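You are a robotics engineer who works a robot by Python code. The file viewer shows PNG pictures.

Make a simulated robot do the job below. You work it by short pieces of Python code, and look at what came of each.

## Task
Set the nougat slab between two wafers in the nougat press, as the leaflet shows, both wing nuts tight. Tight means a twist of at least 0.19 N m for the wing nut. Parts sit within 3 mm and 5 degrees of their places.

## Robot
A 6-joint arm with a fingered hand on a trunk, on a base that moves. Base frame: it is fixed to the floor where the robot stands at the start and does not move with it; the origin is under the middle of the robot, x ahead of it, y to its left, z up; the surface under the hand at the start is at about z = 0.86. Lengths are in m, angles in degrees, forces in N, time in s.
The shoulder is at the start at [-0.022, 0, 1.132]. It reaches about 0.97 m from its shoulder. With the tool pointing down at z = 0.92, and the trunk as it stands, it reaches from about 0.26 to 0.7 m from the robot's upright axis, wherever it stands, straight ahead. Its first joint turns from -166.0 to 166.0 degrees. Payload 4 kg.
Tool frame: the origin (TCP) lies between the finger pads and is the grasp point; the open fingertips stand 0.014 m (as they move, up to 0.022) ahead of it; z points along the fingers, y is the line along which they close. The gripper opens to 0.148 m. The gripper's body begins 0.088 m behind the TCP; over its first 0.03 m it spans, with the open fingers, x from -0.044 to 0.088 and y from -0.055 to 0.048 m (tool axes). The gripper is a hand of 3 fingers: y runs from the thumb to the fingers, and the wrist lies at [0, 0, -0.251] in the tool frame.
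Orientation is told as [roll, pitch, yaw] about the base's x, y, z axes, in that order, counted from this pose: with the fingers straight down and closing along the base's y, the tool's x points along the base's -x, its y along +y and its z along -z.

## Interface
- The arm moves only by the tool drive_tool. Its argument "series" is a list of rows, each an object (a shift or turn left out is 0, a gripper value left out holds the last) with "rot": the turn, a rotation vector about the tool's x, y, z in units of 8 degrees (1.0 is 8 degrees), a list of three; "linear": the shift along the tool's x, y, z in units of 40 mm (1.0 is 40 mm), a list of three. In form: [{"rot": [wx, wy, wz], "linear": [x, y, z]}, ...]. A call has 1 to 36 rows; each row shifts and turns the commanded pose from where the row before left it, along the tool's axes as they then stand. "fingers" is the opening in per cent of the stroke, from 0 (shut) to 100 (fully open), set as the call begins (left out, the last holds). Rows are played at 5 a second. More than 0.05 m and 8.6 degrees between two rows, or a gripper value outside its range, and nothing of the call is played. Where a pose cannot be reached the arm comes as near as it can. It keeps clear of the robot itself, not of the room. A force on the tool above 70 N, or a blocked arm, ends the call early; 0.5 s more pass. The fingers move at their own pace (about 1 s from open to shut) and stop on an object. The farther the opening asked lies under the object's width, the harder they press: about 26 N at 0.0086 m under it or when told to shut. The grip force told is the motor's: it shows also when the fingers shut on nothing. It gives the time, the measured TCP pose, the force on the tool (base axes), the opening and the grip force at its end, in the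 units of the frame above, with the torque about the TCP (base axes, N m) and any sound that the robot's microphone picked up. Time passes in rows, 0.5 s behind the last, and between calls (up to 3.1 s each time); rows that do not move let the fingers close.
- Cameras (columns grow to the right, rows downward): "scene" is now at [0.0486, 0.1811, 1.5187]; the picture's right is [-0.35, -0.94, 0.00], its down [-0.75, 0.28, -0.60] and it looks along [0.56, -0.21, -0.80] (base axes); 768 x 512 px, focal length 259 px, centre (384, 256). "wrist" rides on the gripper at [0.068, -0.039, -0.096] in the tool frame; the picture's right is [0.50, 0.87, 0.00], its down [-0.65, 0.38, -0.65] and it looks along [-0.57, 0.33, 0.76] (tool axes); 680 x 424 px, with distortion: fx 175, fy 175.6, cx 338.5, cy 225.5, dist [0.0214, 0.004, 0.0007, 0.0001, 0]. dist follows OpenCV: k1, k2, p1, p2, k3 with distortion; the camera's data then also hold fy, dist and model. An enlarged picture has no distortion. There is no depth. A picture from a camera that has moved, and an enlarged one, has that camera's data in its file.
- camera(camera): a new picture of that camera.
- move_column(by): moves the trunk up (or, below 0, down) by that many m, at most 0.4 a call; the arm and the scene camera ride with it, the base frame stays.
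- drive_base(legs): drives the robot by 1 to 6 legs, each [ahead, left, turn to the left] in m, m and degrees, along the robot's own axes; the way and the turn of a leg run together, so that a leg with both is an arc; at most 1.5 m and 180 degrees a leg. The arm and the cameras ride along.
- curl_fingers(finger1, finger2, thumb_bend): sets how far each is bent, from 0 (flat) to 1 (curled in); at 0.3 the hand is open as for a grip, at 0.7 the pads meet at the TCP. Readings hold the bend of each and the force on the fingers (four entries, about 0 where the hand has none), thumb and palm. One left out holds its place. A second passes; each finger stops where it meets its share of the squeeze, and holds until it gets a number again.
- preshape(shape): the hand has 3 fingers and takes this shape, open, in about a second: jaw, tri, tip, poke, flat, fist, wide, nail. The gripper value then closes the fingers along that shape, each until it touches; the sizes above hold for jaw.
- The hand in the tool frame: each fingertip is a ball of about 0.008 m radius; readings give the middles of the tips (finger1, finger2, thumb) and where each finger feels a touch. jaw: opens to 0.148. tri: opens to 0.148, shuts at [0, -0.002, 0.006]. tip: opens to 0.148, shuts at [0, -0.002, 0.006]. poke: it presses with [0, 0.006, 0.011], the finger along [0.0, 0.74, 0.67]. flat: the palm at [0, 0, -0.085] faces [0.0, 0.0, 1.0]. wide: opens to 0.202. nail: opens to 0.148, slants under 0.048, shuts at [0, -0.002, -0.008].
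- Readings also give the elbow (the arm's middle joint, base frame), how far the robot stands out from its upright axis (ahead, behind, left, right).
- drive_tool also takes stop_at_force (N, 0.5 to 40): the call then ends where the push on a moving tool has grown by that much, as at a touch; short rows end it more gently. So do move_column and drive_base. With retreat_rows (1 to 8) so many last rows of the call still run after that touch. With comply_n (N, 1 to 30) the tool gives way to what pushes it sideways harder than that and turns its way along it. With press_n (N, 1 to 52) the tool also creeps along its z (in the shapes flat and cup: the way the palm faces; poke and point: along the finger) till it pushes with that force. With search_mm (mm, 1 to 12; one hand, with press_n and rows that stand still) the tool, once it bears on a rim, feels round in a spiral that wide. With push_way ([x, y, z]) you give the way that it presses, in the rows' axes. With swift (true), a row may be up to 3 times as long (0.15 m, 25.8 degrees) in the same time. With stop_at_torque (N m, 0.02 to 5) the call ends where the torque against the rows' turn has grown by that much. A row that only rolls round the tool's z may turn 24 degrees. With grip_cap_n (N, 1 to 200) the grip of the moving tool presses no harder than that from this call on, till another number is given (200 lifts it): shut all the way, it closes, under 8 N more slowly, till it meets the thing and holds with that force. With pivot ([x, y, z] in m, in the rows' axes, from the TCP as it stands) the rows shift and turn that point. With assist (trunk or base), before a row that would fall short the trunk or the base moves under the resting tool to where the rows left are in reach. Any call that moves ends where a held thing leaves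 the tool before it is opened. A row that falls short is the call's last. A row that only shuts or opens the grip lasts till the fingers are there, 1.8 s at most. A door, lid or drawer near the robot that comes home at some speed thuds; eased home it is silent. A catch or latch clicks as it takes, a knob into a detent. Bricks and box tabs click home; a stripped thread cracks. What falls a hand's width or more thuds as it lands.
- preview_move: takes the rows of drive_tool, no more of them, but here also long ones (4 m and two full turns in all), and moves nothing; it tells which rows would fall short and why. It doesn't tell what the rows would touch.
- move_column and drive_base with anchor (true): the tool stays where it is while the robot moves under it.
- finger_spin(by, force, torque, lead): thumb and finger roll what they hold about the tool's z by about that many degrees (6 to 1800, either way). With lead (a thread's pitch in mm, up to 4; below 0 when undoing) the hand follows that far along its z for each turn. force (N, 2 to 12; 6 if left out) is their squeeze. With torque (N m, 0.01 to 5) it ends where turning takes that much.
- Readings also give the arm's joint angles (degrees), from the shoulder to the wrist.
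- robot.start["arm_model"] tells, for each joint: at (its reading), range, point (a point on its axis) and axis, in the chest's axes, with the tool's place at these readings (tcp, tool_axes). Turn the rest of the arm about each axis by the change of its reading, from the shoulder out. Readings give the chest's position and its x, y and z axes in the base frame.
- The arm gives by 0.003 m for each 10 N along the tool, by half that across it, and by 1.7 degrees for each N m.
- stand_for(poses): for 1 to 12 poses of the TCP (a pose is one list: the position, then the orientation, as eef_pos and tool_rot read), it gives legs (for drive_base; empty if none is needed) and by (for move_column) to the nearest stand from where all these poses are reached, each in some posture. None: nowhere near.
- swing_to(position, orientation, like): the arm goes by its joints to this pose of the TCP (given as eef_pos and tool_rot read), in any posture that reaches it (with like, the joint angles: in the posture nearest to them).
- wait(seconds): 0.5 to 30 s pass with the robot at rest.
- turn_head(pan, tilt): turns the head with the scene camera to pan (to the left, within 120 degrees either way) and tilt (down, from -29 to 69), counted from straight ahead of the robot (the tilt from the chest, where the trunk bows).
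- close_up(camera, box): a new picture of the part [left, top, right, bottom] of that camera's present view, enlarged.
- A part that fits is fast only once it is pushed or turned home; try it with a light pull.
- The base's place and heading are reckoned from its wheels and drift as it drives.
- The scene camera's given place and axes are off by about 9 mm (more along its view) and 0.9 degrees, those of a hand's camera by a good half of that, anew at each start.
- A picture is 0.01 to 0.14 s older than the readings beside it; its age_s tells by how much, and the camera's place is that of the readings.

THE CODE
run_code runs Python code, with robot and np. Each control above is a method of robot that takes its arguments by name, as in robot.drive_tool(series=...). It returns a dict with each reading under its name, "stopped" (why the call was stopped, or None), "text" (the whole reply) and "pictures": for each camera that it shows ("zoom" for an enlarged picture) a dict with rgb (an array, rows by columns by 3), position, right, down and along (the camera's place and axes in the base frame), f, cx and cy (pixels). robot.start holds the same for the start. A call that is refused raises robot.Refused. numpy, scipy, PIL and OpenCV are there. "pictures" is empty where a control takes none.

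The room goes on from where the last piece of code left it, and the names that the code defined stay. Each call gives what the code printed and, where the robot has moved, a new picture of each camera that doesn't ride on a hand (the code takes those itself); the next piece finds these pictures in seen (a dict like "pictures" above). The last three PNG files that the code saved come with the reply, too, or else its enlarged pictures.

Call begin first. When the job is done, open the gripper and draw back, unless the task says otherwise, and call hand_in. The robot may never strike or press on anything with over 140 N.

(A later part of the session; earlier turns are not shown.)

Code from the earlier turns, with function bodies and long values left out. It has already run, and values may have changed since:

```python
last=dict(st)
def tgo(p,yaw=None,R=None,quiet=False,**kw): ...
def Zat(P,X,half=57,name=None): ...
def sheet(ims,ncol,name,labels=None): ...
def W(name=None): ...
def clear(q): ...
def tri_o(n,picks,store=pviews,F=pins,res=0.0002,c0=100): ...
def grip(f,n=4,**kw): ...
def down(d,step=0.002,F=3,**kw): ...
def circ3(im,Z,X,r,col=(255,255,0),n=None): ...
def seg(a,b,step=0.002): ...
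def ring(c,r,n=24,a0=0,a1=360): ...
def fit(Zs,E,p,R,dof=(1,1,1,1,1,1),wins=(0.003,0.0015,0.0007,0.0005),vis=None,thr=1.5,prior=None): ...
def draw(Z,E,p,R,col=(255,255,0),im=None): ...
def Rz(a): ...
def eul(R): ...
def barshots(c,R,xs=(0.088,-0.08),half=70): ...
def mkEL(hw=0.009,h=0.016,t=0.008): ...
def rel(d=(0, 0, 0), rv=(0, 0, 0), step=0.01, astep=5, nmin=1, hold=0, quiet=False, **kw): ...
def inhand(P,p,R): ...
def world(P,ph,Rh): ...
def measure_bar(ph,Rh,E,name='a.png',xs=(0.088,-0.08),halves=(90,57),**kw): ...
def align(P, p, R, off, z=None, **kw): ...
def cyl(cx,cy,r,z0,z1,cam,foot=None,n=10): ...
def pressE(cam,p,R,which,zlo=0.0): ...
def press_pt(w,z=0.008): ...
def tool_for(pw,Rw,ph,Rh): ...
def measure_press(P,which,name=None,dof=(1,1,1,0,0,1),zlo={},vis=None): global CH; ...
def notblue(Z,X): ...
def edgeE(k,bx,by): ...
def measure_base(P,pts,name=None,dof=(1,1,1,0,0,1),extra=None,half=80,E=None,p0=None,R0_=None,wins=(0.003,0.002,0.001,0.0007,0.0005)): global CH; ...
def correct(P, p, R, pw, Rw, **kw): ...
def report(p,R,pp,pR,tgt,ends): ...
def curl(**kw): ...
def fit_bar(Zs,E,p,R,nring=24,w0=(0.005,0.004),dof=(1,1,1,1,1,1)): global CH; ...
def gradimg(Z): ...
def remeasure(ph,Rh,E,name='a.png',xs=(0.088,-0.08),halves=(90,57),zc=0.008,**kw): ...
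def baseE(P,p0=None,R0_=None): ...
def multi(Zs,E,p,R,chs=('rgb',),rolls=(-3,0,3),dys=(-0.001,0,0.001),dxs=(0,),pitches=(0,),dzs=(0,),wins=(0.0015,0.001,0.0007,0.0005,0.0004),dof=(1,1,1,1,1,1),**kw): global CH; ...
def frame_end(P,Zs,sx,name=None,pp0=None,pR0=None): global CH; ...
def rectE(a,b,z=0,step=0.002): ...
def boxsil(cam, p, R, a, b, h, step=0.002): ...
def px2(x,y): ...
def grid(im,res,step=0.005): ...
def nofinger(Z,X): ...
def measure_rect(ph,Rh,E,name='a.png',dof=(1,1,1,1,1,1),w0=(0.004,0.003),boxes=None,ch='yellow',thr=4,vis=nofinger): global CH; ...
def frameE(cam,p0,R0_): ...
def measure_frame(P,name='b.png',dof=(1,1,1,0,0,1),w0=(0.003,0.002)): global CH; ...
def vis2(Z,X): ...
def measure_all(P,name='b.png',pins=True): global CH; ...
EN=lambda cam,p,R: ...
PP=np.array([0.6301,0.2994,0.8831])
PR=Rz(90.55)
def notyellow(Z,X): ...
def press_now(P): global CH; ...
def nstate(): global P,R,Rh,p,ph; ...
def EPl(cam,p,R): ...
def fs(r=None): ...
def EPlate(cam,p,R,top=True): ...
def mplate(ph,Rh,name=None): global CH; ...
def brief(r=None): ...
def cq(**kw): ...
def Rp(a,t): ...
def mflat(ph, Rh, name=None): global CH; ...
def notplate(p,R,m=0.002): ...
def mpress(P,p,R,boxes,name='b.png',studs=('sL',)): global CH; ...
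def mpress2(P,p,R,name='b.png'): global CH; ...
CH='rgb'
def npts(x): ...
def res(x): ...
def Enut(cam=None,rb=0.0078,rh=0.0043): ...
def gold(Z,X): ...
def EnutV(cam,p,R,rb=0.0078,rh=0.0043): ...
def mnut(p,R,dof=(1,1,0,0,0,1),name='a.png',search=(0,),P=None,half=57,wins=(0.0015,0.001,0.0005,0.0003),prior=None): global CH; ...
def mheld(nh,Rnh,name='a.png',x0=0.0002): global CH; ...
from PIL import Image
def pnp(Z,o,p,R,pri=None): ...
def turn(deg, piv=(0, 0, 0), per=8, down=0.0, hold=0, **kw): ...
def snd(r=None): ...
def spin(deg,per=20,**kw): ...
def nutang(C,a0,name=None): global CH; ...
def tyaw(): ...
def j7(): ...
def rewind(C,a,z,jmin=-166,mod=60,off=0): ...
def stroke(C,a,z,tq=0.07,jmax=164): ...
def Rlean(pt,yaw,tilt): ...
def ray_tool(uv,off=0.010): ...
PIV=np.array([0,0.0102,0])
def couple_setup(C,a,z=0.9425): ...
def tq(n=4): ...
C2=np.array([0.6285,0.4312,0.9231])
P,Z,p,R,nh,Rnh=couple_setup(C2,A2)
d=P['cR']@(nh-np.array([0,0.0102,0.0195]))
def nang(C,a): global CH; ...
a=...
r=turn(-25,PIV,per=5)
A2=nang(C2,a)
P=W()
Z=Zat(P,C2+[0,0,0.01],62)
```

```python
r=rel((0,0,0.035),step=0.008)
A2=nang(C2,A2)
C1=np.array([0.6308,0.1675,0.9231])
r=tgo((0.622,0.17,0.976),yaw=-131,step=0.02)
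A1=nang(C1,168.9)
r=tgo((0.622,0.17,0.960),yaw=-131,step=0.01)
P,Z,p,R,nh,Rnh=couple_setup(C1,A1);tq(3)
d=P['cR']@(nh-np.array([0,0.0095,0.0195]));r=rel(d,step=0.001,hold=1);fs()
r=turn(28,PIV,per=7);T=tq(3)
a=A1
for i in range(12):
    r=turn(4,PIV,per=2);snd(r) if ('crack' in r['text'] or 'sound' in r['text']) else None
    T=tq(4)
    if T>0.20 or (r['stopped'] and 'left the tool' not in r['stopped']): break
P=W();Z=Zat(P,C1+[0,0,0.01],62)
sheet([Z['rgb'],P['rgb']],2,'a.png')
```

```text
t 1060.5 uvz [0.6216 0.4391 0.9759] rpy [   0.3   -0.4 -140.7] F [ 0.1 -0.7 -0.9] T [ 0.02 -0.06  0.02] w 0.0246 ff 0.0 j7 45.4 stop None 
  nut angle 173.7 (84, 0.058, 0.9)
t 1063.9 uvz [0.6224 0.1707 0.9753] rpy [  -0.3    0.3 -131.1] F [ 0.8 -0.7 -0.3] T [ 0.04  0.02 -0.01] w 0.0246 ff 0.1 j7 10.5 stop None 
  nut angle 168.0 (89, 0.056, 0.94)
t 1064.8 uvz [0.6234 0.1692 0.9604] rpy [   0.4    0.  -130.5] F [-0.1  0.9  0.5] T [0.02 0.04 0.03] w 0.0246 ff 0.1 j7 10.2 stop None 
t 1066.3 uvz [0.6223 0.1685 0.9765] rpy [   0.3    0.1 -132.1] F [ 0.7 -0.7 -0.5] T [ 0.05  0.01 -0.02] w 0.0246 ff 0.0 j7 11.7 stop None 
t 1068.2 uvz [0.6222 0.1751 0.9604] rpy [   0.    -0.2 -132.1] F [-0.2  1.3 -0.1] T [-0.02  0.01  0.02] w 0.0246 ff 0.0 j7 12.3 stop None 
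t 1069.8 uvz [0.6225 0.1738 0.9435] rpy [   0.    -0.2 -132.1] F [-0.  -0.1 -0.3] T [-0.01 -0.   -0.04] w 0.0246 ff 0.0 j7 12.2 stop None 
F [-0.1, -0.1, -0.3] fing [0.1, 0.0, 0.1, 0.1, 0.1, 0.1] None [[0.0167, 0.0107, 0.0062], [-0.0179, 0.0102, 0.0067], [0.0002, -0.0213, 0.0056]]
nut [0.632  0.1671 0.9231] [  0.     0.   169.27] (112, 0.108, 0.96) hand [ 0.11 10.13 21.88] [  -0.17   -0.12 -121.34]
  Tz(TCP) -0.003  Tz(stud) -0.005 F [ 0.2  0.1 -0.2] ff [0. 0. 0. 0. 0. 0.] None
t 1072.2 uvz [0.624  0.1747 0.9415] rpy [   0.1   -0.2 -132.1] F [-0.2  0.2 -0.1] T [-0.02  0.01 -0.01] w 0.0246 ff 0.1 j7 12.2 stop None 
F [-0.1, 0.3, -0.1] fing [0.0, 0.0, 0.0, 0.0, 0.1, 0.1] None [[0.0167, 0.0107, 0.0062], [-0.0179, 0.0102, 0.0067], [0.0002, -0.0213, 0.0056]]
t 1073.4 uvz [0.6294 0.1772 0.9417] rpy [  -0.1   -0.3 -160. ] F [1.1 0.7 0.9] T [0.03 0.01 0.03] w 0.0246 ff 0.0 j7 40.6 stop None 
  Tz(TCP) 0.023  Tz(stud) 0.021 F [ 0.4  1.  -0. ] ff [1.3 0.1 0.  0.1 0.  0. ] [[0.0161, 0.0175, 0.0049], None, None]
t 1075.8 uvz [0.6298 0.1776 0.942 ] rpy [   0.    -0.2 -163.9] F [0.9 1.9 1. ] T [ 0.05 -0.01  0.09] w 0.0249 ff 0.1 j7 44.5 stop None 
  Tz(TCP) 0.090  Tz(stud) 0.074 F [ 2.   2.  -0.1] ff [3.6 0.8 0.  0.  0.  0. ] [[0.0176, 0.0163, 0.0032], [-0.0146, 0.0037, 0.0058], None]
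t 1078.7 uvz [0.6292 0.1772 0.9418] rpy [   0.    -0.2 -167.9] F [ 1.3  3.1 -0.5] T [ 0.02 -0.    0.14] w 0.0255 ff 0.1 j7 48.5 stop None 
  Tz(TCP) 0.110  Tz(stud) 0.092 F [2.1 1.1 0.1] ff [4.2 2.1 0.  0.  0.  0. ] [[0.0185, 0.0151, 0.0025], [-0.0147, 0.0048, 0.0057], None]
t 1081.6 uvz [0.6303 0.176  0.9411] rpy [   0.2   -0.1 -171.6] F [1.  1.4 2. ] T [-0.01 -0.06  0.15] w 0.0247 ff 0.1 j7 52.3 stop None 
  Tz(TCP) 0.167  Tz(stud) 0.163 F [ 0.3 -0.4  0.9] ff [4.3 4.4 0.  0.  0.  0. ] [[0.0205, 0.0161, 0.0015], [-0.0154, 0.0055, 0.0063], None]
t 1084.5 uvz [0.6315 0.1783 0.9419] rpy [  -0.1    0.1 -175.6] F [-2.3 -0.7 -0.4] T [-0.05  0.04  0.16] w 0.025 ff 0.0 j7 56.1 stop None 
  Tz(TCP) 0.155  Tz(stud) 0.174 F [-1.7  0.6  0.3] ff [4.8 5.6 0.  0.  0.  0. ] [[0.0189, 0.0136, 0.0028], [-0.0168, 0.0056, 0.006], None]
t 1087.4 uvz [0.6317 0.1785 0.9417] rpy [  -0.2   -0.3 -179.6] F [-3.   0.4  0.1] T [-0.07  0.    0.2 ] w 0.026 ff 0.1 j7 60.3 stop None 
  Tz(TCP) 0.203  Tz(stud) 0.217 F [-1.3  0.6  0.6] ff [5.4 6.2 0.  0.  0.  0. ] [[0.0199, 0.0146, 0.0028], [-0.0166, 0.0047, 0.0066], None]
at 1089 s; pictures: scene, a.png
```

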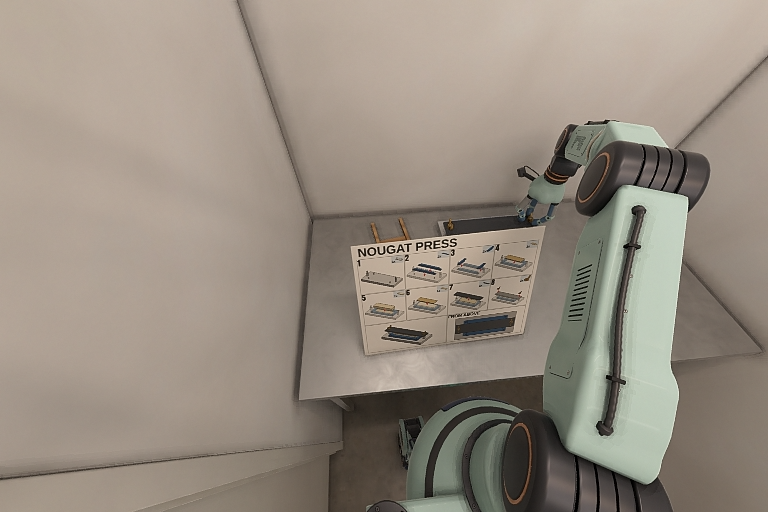

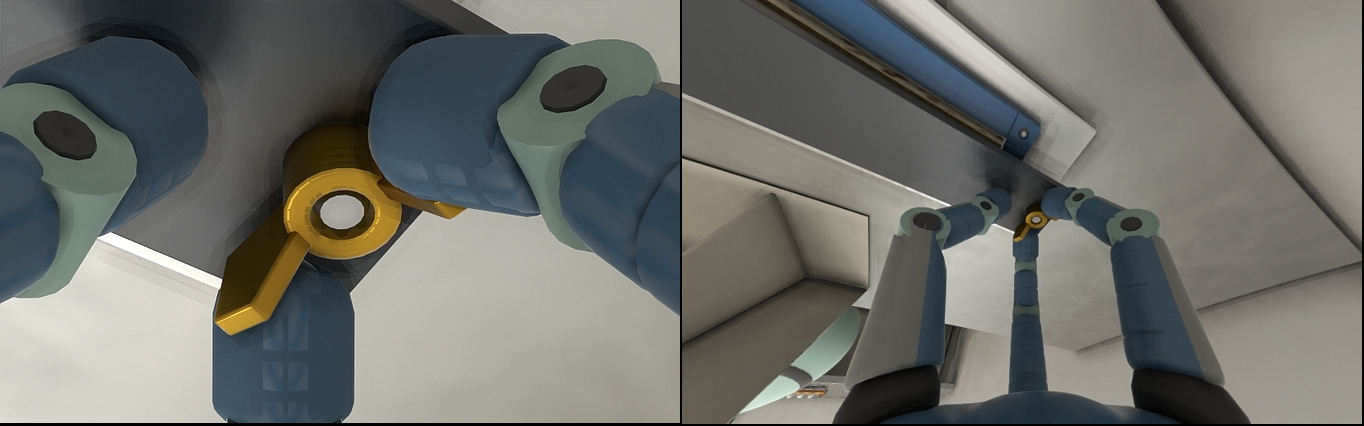

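```python
for i in range(8):
    r=turn(3,PIV,per=1.5);snd(r) if ('crack' in r['text'] or 'sound' in r['text']) else None
    T=tq(6)
    ff=last['finger forces']
    if ff[0]+ff[1]>15.3 or T>0.31 or (r['stopped'] and 'left the tool' not in r['stopped']): break
T=tq(6);y1=tyaw()
r=turn(-35,PIV,per=5);tq(2)
P,Z,p,R,nh,Rnh=mnut(C1,Rz(y1+180-21),search=(0,-0.0012,0.0012),name=None);ims=[draw(Z,EnutV(P['position'],p,R),p,R)];A1=np.degrees(np.arctan2(R[1,0],R[0,0]))
r=turn(25,PIV,per=5);T=tq(3)
for i in range(8):
    r=turn(1.5,PIV,per=1.5);T=tq(4)
    if T>0.23: break
print('yaw',tyaw(),y1)
y2=tyaw();r=turn(-(35-((y2-y1+180)%360-180)),PIV,per=5)
P,Z,p,R,nh,Rnh=mnut(C1,Rz(A1),search=(0,-0.0012,0.0012),name=None);ims+=[draw(Z,EnutV(P['position'],p,R),p,R)]
sheet(ims,2,'a.png')
```

```text
t 1090.3 uvz [0.6323 0.1762 0.9417] rpy [ -0.1  -0.2 177.3] F [-1.9  0.1  0.6] T [-0.03  0.01  0.2 ] w 0.0254 ff 0.0 j7 63.3 stop None 
  Tz(TCP) 0.222  Tz(stud) 0.234 F [-1.2  0.3  0.7] ff [5.7 6.6 0.  0.  0.  0.1] [[0.0195, 0.014, 0.003], [-0.016, 0.0047, 0.0055], None]
t 1094.2 uvz [0.6326 0.1762 0.9416] rpy [  0.   -0.1 174.4] F [-2.3 -0.7  0.7] T [0.   0.04 0.22] w 0.0256 ff 0.1 j7 66.4 stop None 
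  Tz(TCP) 0.215  Tz(stud) 0.236 F [-2.4  0.1  0.1] ff [5.6 7.7 0.  0.  0.  0. ] [[0.0188, 0.0141, 0.003], [-0.0162, 0.005, 0.0059], None]
t 1098.1 uvz [0.6333 0.1768 0.9403] rpy [ -0.3   0.  171.4] F [-1.5 -1.4 -0.5] T [-0.05 -0.03  0.19] w 0.0247 ff 0.0 j7 69.0 stop None 
  Tz(TCP) 0.242  Tz(stud) 0.248 F [-1.8 -1.5 -0.2] ff [5.8 8.2 0.  0.  0.1 0. ] [[0.0194, 0.0145, 0.0031], [-0.0161, 0.0046, 0.0055], None]
t 1102.0 uvz [0.6318 0.1775 0.9413] rpy [ -0.1  -0.2 168.6] F [-1.5 -2.8 -0.8] T [-0.03  0.02  0.23] w 0.0241 ff 0.1 j7 72.2 stop None 
  Tz(TCP) 0.253  Tz(stud) 0.265 F [-2.8 -1.8 -0.3] ff [5.5 8.9 0.1 0.  0.  0. ] [[0.0198, 0.014, 0.0023], [-0.0161, 0.0056, 0.0058], None]
t 1105.9 uvz [0.632  0.1773 0.9409] rpy [ -0.1  -0.1 165.3] F [-0.7 -2.7 -0.1] T [-0.08  0.02  0.29] w 0.0249 ff 0.0 j7 75.5 stop None 
  Tz(TCP) 0.278  Tz(stud) 0.280 F [-1.6 -1.7 -0. ] ff [6.7 9.1 0.  0.  0.  0.1] [[0.0194, 0.0127, 0.0041], [-0.0155, 0.0048, 0.006], None]
  Tz(TCP) 0.277  Tz(stud) 0.274 F [-1.4 -2.  -0. ] ff [6.8 8.8 0.  0.  0.  0.1] [[0.0196, 0.0134, 0.0038], [-0.0162, 0.0052, 0.0053], None]
t 1113.9 uvz [0.6283 0.1763 0.942 ] rpy [  -0.1   -0.2 -160.1] F [-0.4  0.  -0.1] T [-0.04  0.    0.01] w 0.0249 ff 0.2 j7 40.6 stop None 
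  Tz(TCP) 0.025  Tz(stud) 0.022 F [ 0.2 -0.2 -0. ] ff [0. 0. 0. 0. 0. 0.] None
nut [0.6311 0.1665 0.9231] [  0.     0.   -34.45] (112, 0.097, 0.86) hand [-1.16  9.23 18.88] [ 0.08  0.31 54.15]
t 1116.4 uvz [0.6317 0.1774 0.942 ] rpy [ -0.3  -0.3 175. ] F [0.9 0.3 1.5] T [-0.02 -0.02  0.06] w 0.025 ff 0.1 j7 65.6 stop None 
  Tz(TCP) 0.057  Tz(stud) 0.049 F [1.  0.3 0.4] ff [1.4 0.3 0.1 0.  0.  0. ] [[0.0178, 0.017, 0.0031], [-0.0144, 0.004, 0.0062], None]
t 1118.4 uvz [0.6338 0.1778 0.9416] rpy [ -0.3  -0.3 173.7] F [0.8 1.2 0.3] T [ 0.02 -0.01  0.07] w 0.0252 ff 0.0 j7 66.9 stop None 
  Tz(TCP) 0.052  Tz(stud) 0.054 F [ 1.   1.8 -0.1] ff [2.8 0.9 0.  0.  0.  0. ] [[0.0167, 0.0172, 0.0029], [-0.0139, 0.0053, 0.0057], None]
t 1120.9 uvz [0.6338 0.178  0.9417] rpy [ -0.3  -0.4 172.2] F [ 0.   2.2 -0.5] T [-0.01  0.02  0.09] w 0.0249 ff 0.0 j7 68.4 stop None 
  Tz(TCP) 0.060  Tz(stud) 0.056 F [ 1.3  1.1 -0.6] ff [2.9 1.3 0.  0.  0.  0. ] [[0.0167, 0.0156, 0.0029], [-0.0146, 0.0042, 0.0061], None]
t 1123.6 uvz [0.6341 0.1776 0.9413] rpy [ -0.2  -0.4 170.8] F [ 0.7 -0.2  0.2] T [-0.01  0.03  0.1 ] w 0.0253 ff 0.1 j7 69.8 stop None 
  Tz(TCP) 0.058  Tz(stud) 0.054 F [ 0.3 -0.1  0.1] ff [1.8 1.7 0.  0.  0.  0. ] [[0.0164, 0.0154, 0.0031], [-0.015, 0.0036, 0.005], None]
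t 1126.1 uvz [0.6341 0.1776 0.9413] rpy [ -0.2  -0.4 169. ] F [-0.1 -1.8  1.1] T [-0.05  0.06  0.06] w 0.0244 ff 0.1 j7 71.6 stop None 
  Tz(TCP) 0.070  Tz(stud) 0.071 F [-0.9 -1.   0.3] ff [1.4 2.6 0.  0.  0.1 0. ] [[0.018, 0.0148, 0.0042], [-0.0144, 0.0054, 0.0065], None]
t 1128.6 uvz [0.6337 0.1764 0.9399] rpy [ -0.2  -0.3 167.6] F [-0.5 -2.4  0.6] T [-0.04 -0.02  0.07] w 0.0251 ff 0.0 j7 73.0 stop None 
  Tz(TCP) 0.073  Tz(stud) 0.081 F [-1.6 -0.7 -0.2] ff [1.3 3.2 0.  0.  0.  0.1] [[0.0187, 0.0148, 0.0039], [-0.0159, 0.0048, 0.0058], None]
t 1131.1 uvz [0.6327 0.177  0.941 ] rpy [ -0.3  -0.3 166.4] F [-0.8 -1.3 -1.1] T [0.04 0.01 0.09] w 0.0254 ff 0.2 j7 74.4 stop None 
  Tz(TCP) 0.092  Tz(stud) 0.097 F [-1.8 -1.4 -1.8] ff [2.  4.1 0.  0.  0.  0. ] [[0.0193, 0.0152, 0.0029], [-0.0155, 0.0051, 0.0063], None]
t 1133.8 uvz [0.6338 0.1762 0.9401] rpy [ -0.1  -0.5 164.6] F [-1.7 -0.8 -0.7] T [0.03 0.01 0.11] w 0.0245 ff 0.1 j7 76.1 stop None 
  Tz(TCP) 0.160  Tz(stud) 0.169 F [-2.1 -1.1 -0.7] ff [3.6 5.8 0.  0.  0.  0. ] [[0.0185, 0.0134, 0.003], [-0.0158, 0.0058, 0.0049], None]
t 1136.3 uvz [0.634  0.1766 0.9404] rpy [ -0.3  -0.4 163.6] F [-0.1 -1.4 -1.3] T [-0.01  0.02  0.2 ] w 0.0247 ff 0.1 j7 77.2 stop None 
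  Tz(TCP) 0.220  Tz(stud) 0.223 F [-1.4 -1.1 -0.7] ff [5.5 7.2 0.  0.  0.  0. ] [[0.0189, 0.0125, 0.0033], [-0.0164, 0.0051, 0.0055], None]
yaw -196.4 -194.7
t 1140.4 uvz [0.6283 0.1781 0.9404] rpy [  -0.1   -0.2 -160.4] F [-0.5 -0.7  0.2] T [0.   0.   0.01] w 0.0247 ff 0.1 j7 41.0 stop None 
nut [0.6311 0.1665 0.9231] [  0.     0.   -34.46] (108, 0.084, 0.92) hand [-1.4  9.5 18.8] [ 0.17  0.24 53.91]
at 1140 s; pictures: scene, a.png
```

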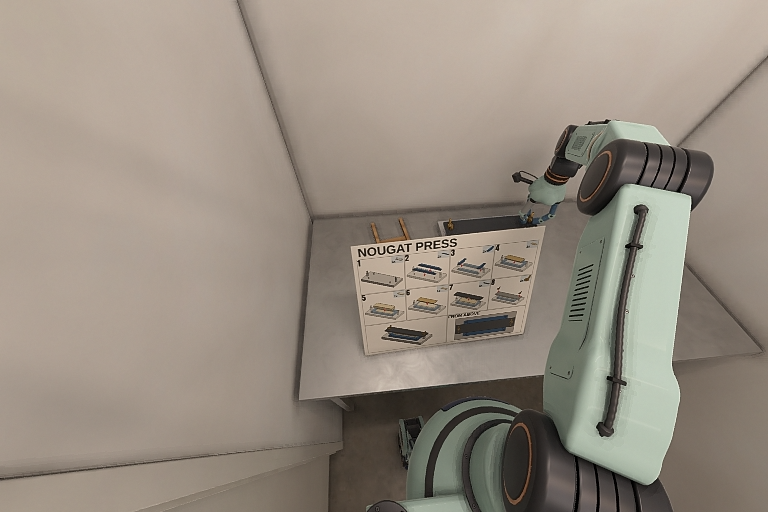

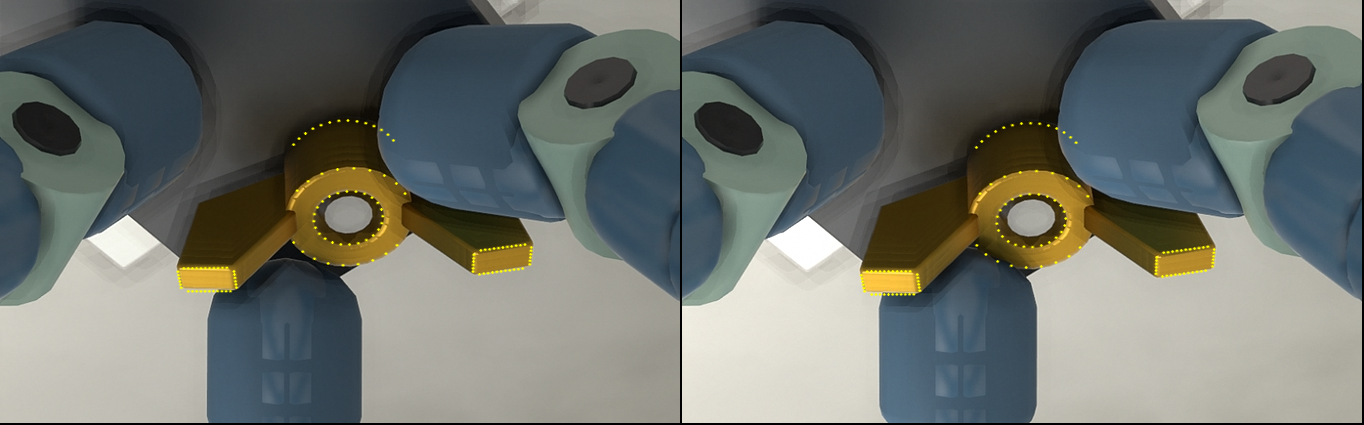

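```python
r=rel((0,0,0.035),step=0.008)
r=tgo((0.620,0.435,0.976),yaw=-126,step=0.02,astep=5)
r=tgo((0.620,0.435,0.960),yaw=-126,step=0.01)
P,Z,p,R,nh,Rnh=couple_setup(C2,173.7);A2=np.degrees(np.arctan2(R[1,0],R[0,0]))
d=P['cR']@(nh-np.array([0,0.0098,0.0195]));r=rel(d,step=0.001,hold=1);fs()
P,Z,p,R,nh,Rnh=mnut(C2,Rz(A2),search=(0,-0.0012,0.0012),name=None);ims=[draw(Z,EnutV(P['position'],p,R),p,R)];y0=tyaw()
r=turn(32,PIV,per=6);T=tq(3)
for i in range(12):
    r=turn(1.5,PIV,per=1.5);T=tq(4)
    if T>0.225: break
T=tq(5)
r=turn(-(y0-tyaw())%-360 if False else -((y0-tyaw())%360),PIV,per=5)
P,Z,p,R,nh,Rnh=mnut(C2,Rz(A2),search=(0,-0.0012,0.0012),name=None);ims+=[draw(Z,EnutV(P['position'],p,R),p,R)]
sheet(ims,2,'a.png')
```

```text
t 1141.8 uvz [0.6278 0.1762 0.9767] rpy [  -0.1   -0.1 -160.6] F [-0.   0.1  0.2] T [-0.   -0.02  0.  ] w 0.0248 ff 0.0 j7 41.1 stop None 
t 1144.8 uvz [0.6206 0.4362 0.9763] rpy [   0.1   -0.2 -125.9] F [ 0.7  0.2 -0.4] T [0.   0.   0.02] w 0.0248 ff 0.0 j7 30.1 stop None 
t 1145.7 uvz [0.6182 0.4351 0.9595] rpy [   0.    -0.2 -126.1] F [-0.4  0.7  1. ] T [-0.05  0.03  0.  ] w 0.0248 ff 0.1 j7 29.8 stop None 
t 1148.7 uvz [0.6208 0.439  0.9617] rpy [  -0.3    0.3 -126. ] F [-0.2  1.1  0.8] T [ 0.   -0.01 -0.02] w 0.0248 ff 0.0 j7 29.6 stop None 
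t 1150.5 uvz [0.6192 0.4362 0.9422] rpy [  -0.1   -0.1 -126.6] F [ 0.2 -0.  -0.1] T [-0.02  0.    0.  ] w 0.0248 ff 0.0 j7 30.5 stop None 
F [0.2, -0.1, -0.1] fing [0.0, 0.1, 0.0, 0.1, 0.0, 0.0] None [[0.0173, 0.0107, 0.0058], [-0.0166, 0.01, 0.0064], [0.0002, -0.0213, 0.0056]]
nut [0.6278 0.4309 0.9231] [  0.     0.   174.18] (107, 0.098, 0.99) hand [ 0.78  9.17 18.96] [  -0.15   -0.04 -120.79]
t 1151.2 uvz [0.6207 0.4371 0.9423] rpy [   0.    -0.1 -126.6] F [ 0.6 -0.1  0.1] T [0.   0.01 0.  ] w 0.0248 ff 0.1 j7 30.7 stop None 
F [0.5, -0.4, 0.1] fing [0.1, 0.0, 0.1, 0.0, 0.0, 0.0] None [[0.0173, 0.0107, 0.0058], [-0.0166, 0.01, 0.0064], [0.0002, -0.0213, 0.0056]]
nut [0.628  0.4298 0.9231] [  0.     0.   174.24] (106, 0.093, 0.97) hand [-0.52 10.03 20.6 ] [  -0.1    -0.01 -120.86]
t 1152.9 uvz [0.6231 0.4403 0.9424] rpy [   0.3    0.2 -158.2] F [ 1.1 -0.   0.4] T [ 0.02 -0.01  0.05] w 0.0249 ff 0.0 j7 62.9 stop None 
  Tz(TCP) 0.077  Tz(stud) 0.068 F [ 0.9  1.1 -0. ] ff [2.5 0.9 0.  0.  0.  0.1] [[0.0192, 0.0183, 0.0009], [-0.0147, 0.0044, 0.0059], None]
t 1154.8 uvz [0.6237 0.4412 0.9431] rpy [   0.2    0.1 -159.4] F [0.9 2.1 0.6] T [ 0.02 -0.02  0.11] w 0.0242 ff 0.0 j7 64.1 stop None 
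  Tz(TCP) 0.148  Tz(stud) 0.133 F [1.6 1.7 0.2] ff [4.8 2.5 0.  0.  0.  0.1] [[0.0192, 0.0168, 0.0028], [-0.0162, 0.0047, 0.0061], None]
t 1157.8 uvz [0.625  0.4427 0.9426] rpy [   0.     0.1 -161.2] F [-0.1  1.3  0.2] T [-0.   -0.02  0.21] w 0.0255 ff 0.1 j7 65.5 stop None 
  Tz(TCP) 0.215  Tz(stud) 0.207 F [1.1 2.4 0.3] ff [6.9 4.3 0.  0.  0.  0. ] [[0.0193, 0.0169, 0.0022], [-0.016, 0.006, 0.0063], None]
t 1160.3 uvz [0.6253 0.4427 0.9427] rpy [   0.1    0.2 -162.6] F [0.3 2.6 0.6] T [-0.03  0.02  0.26] w 0.0253 ff 0.1 j7 67.1 stop None 
  Tz(TCP) 0.285  Tz(stud) 0.283 F [0.6 2.9 0.2] ff [8.9 6.  0.  0.  0.  0. ] [[0.0187, 0.017, 0.0017], [-0.0167, 0.0061, 0.0054], None]
  Tz(TCP) 0.292  Tz(stud) 0.293 F [0.4 2.8 0.3] ff [9.1 6.8 0.  0.  0.  0.1] [[0.019, 0.0174, 0.0013], [-0.015, 0.0051, 0.006], None]
t 1167.0 uvz [0.6204 0.4379 0.9425] rpy [   0.1    0.2 -126.8] F [-0.7  0.9  0.7] T [ 0.02 -0.01 -0.01] w 0.0248 ff 0.1 j7 30.6 stop None 
nut [0.6282 0.4306 0.9231] [  0.     0.   173.07] (105, 0.092, 0.98) hand [-0.15  9.41 20.1 ] [   0.05    0.14 -119.98]
at 1167 s; pictures: scene, a.png
```

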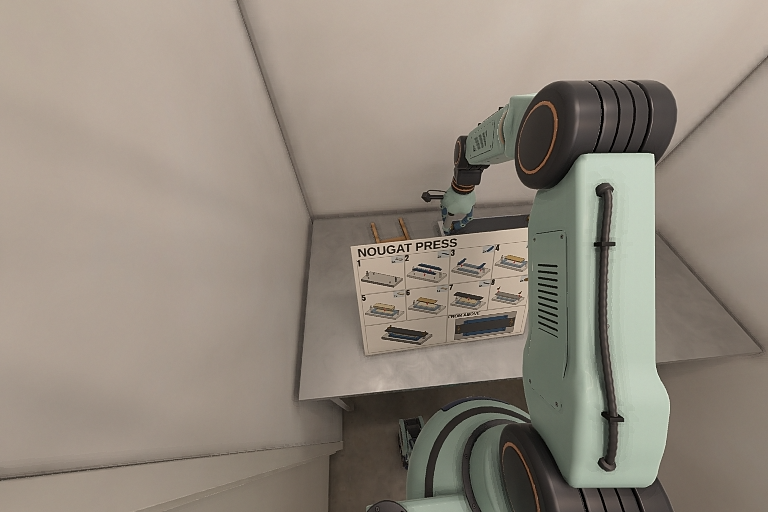

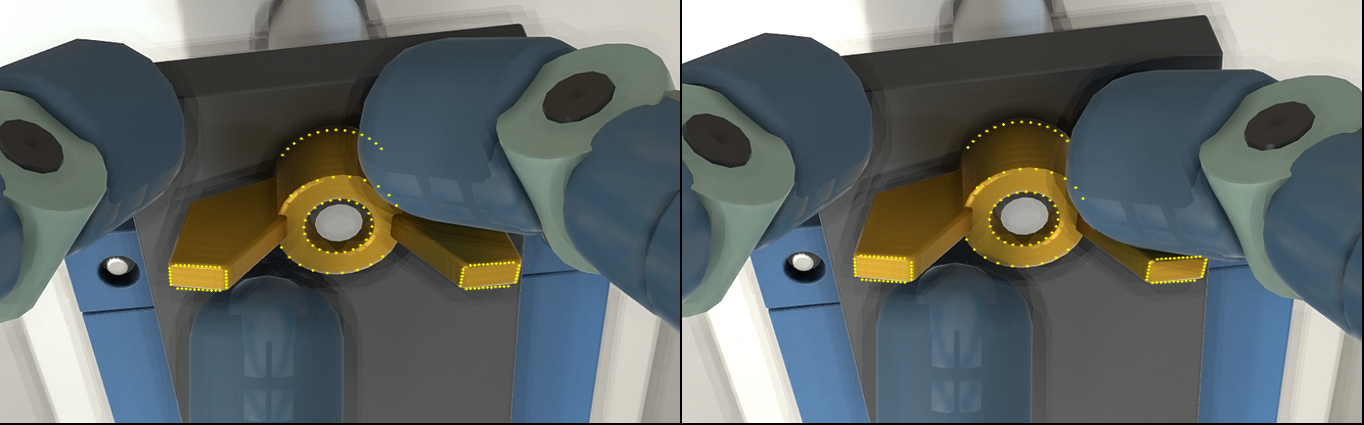

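```python
r=rel((0,0,0.04),step=0.008)
r=grip(70,n=4,grip_cap_n=200)
ims=[]
r=tgo((0.575,0.40,0.985),yaw=-90,step=0.015,astep=6)
P=W();ims+=[Zat(P,PP+PR@[0.11,0.01,0.03],75)['rgb']]
r=tgo((0.545,0.25,0.975),yaw=-90,step=0.015)
r=tgo((0.53,0.20,0.93),yaw=-60,step=0.012,astep=5)
P=W();ims+=[P['rgb'],Zat(P,PP+PR@[-0.06,0.03,0.025],80)['rgb'],Zat(P,PP+PR@[0.02,0.03,0.025],110)['rgb']]
sheet(ims,2,'a.png')
```

```text
t 1168.7 uvz [0.6193 0.4386 0.9829] rpy [   0.1    0.2 -126.9] F [-0.3 -0.  -0.7] T [ 0.02 -0.01  0.03] w 0.0249 ff 0.1 j7 30.9 stop None 
t 1172.2 uvz [0.5766 0.4    0.9847] rpy [  0.    0.5 -89.9] F [-0.   0.8  0.7] T [0.   0.04 0.01] w 0.1006 ff 0.1 j7 -11.4 stop None 
t 1175.0 uvz [0.5452 0.2495 0.9754] rpy [ -0.1  -0.5 -90.1] F [ 1.  -0.7  0.9] T [ 0.    0.   -0.03] w 0.1006 ff 0.2 j7 -27.1 stop None 
t 1176.8 uvz [0.5284 0.2005 0.9312] rpy [  0.    0.  -59.9] F [ 0.4 -0.3 -0.4] T [-0.03  0.01 -0.01] w 0.1006 ff 0.0 j7 -63.4 stop None
at 1177 s; pictures: scene, a.png
```

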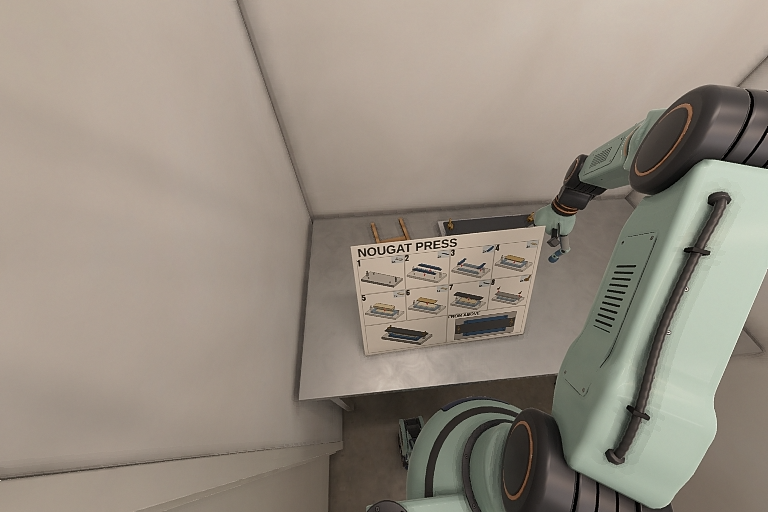

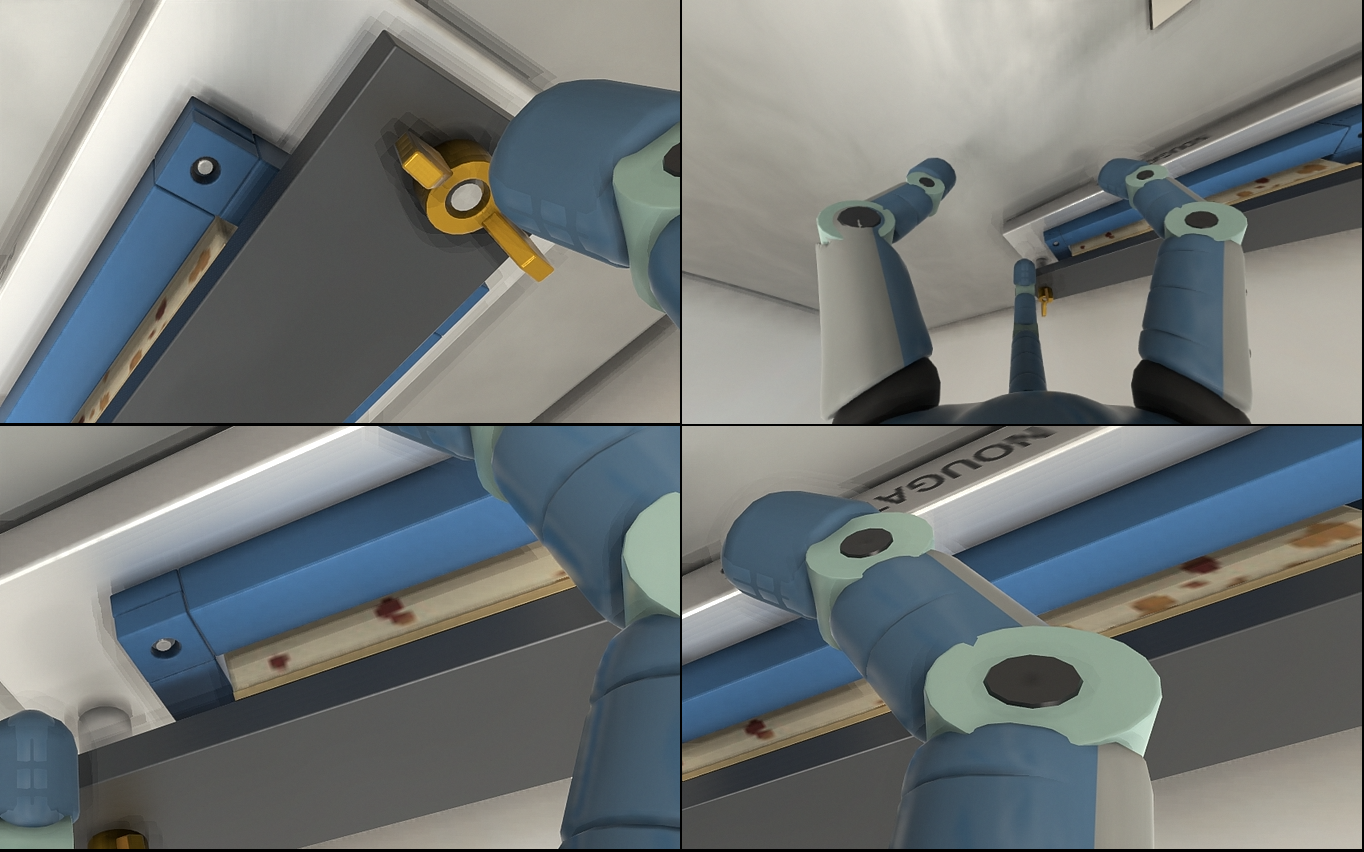

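```python
r=tgo((0.50,0.10,1.02),yaw=-90,step=0.015,astep=5)
r=grip(100,n=3)
r=tgo((0.42,0.02,1.08),yaw=-90,step=0.015)
z1=robot.close_up(camera='scene',box=[345,220,555,360])['pictures']['zoom']['rgb']
z2=robot.close_up(camera='scene',box=[425,195,555,282])['pictures']['zoom']['rgb']
Image.fromarray(z1).resize((1344,896),Image.BICUBIC).save('a.png');Image.fromarray(z2).save('b.png')
```

```text
t 1179.2 uvz [0.4989 0.1    1.0219] rpy [ -0.1   0.2 -90.2] F [-0.7 -0.2 -0.8] T [-0.01  0.   -0.01] w 0.1006 ff 0.0 j7 -42.7 stop None 
t 1182.8 uvz [0.4203 0.0199 1.0769] rpy [  0.    0.1 -90.1] F [0.5 0.1 0.2] T [-0.01 -0.02  0.01] w 0.147 ff 0.1 j7 -53.6 stop None
at 1183 s; pictures: scene, a.png, b.png
```

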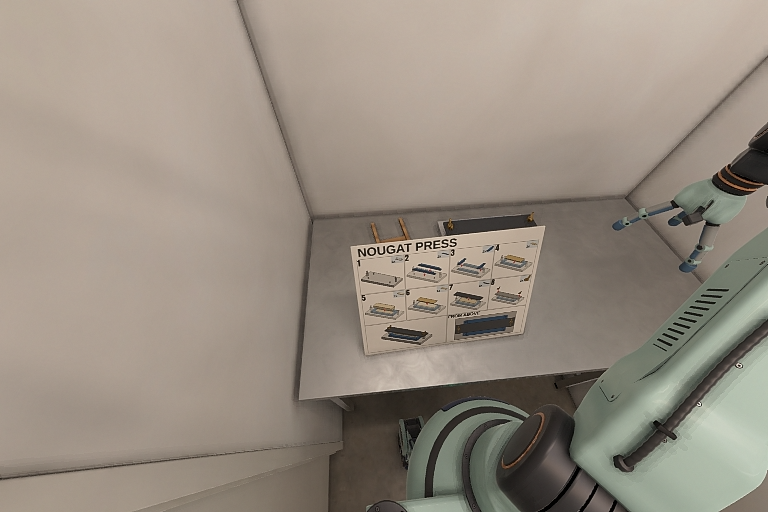

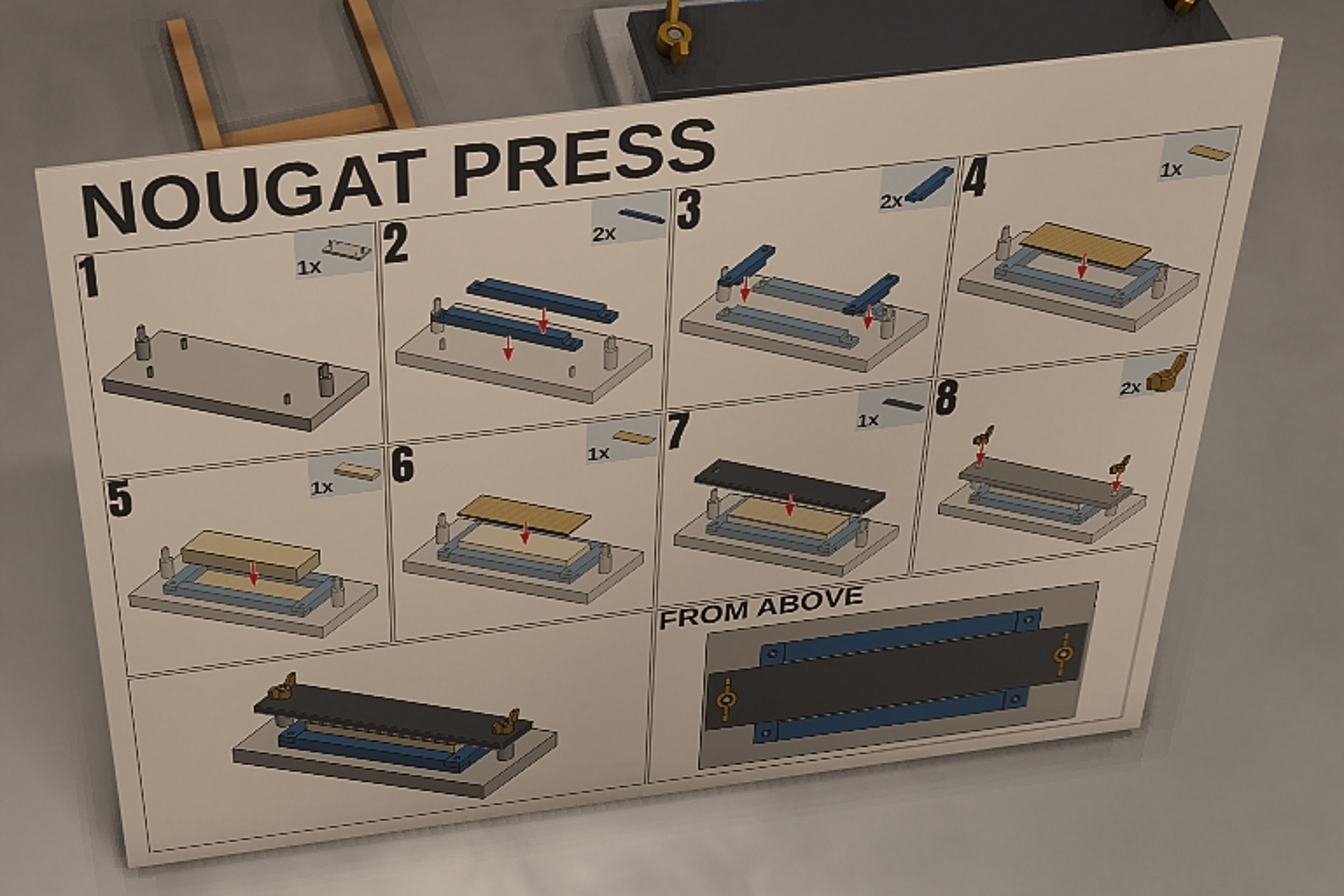

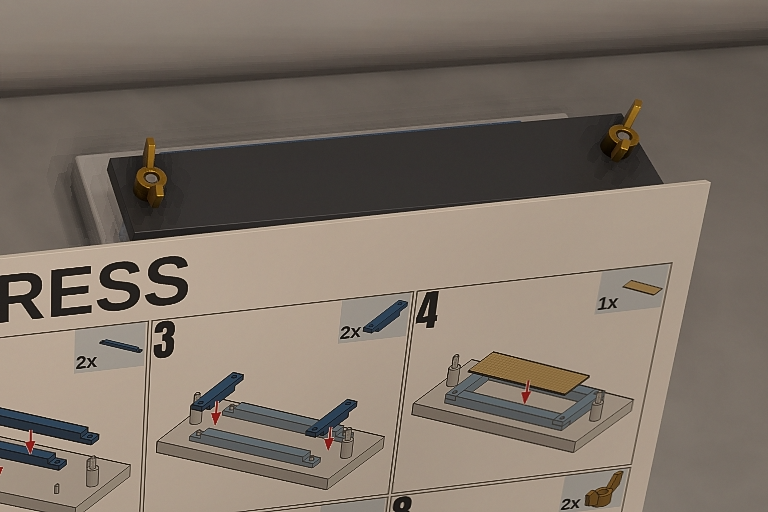

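Request:
hand_in()

```text
Handed in.
```

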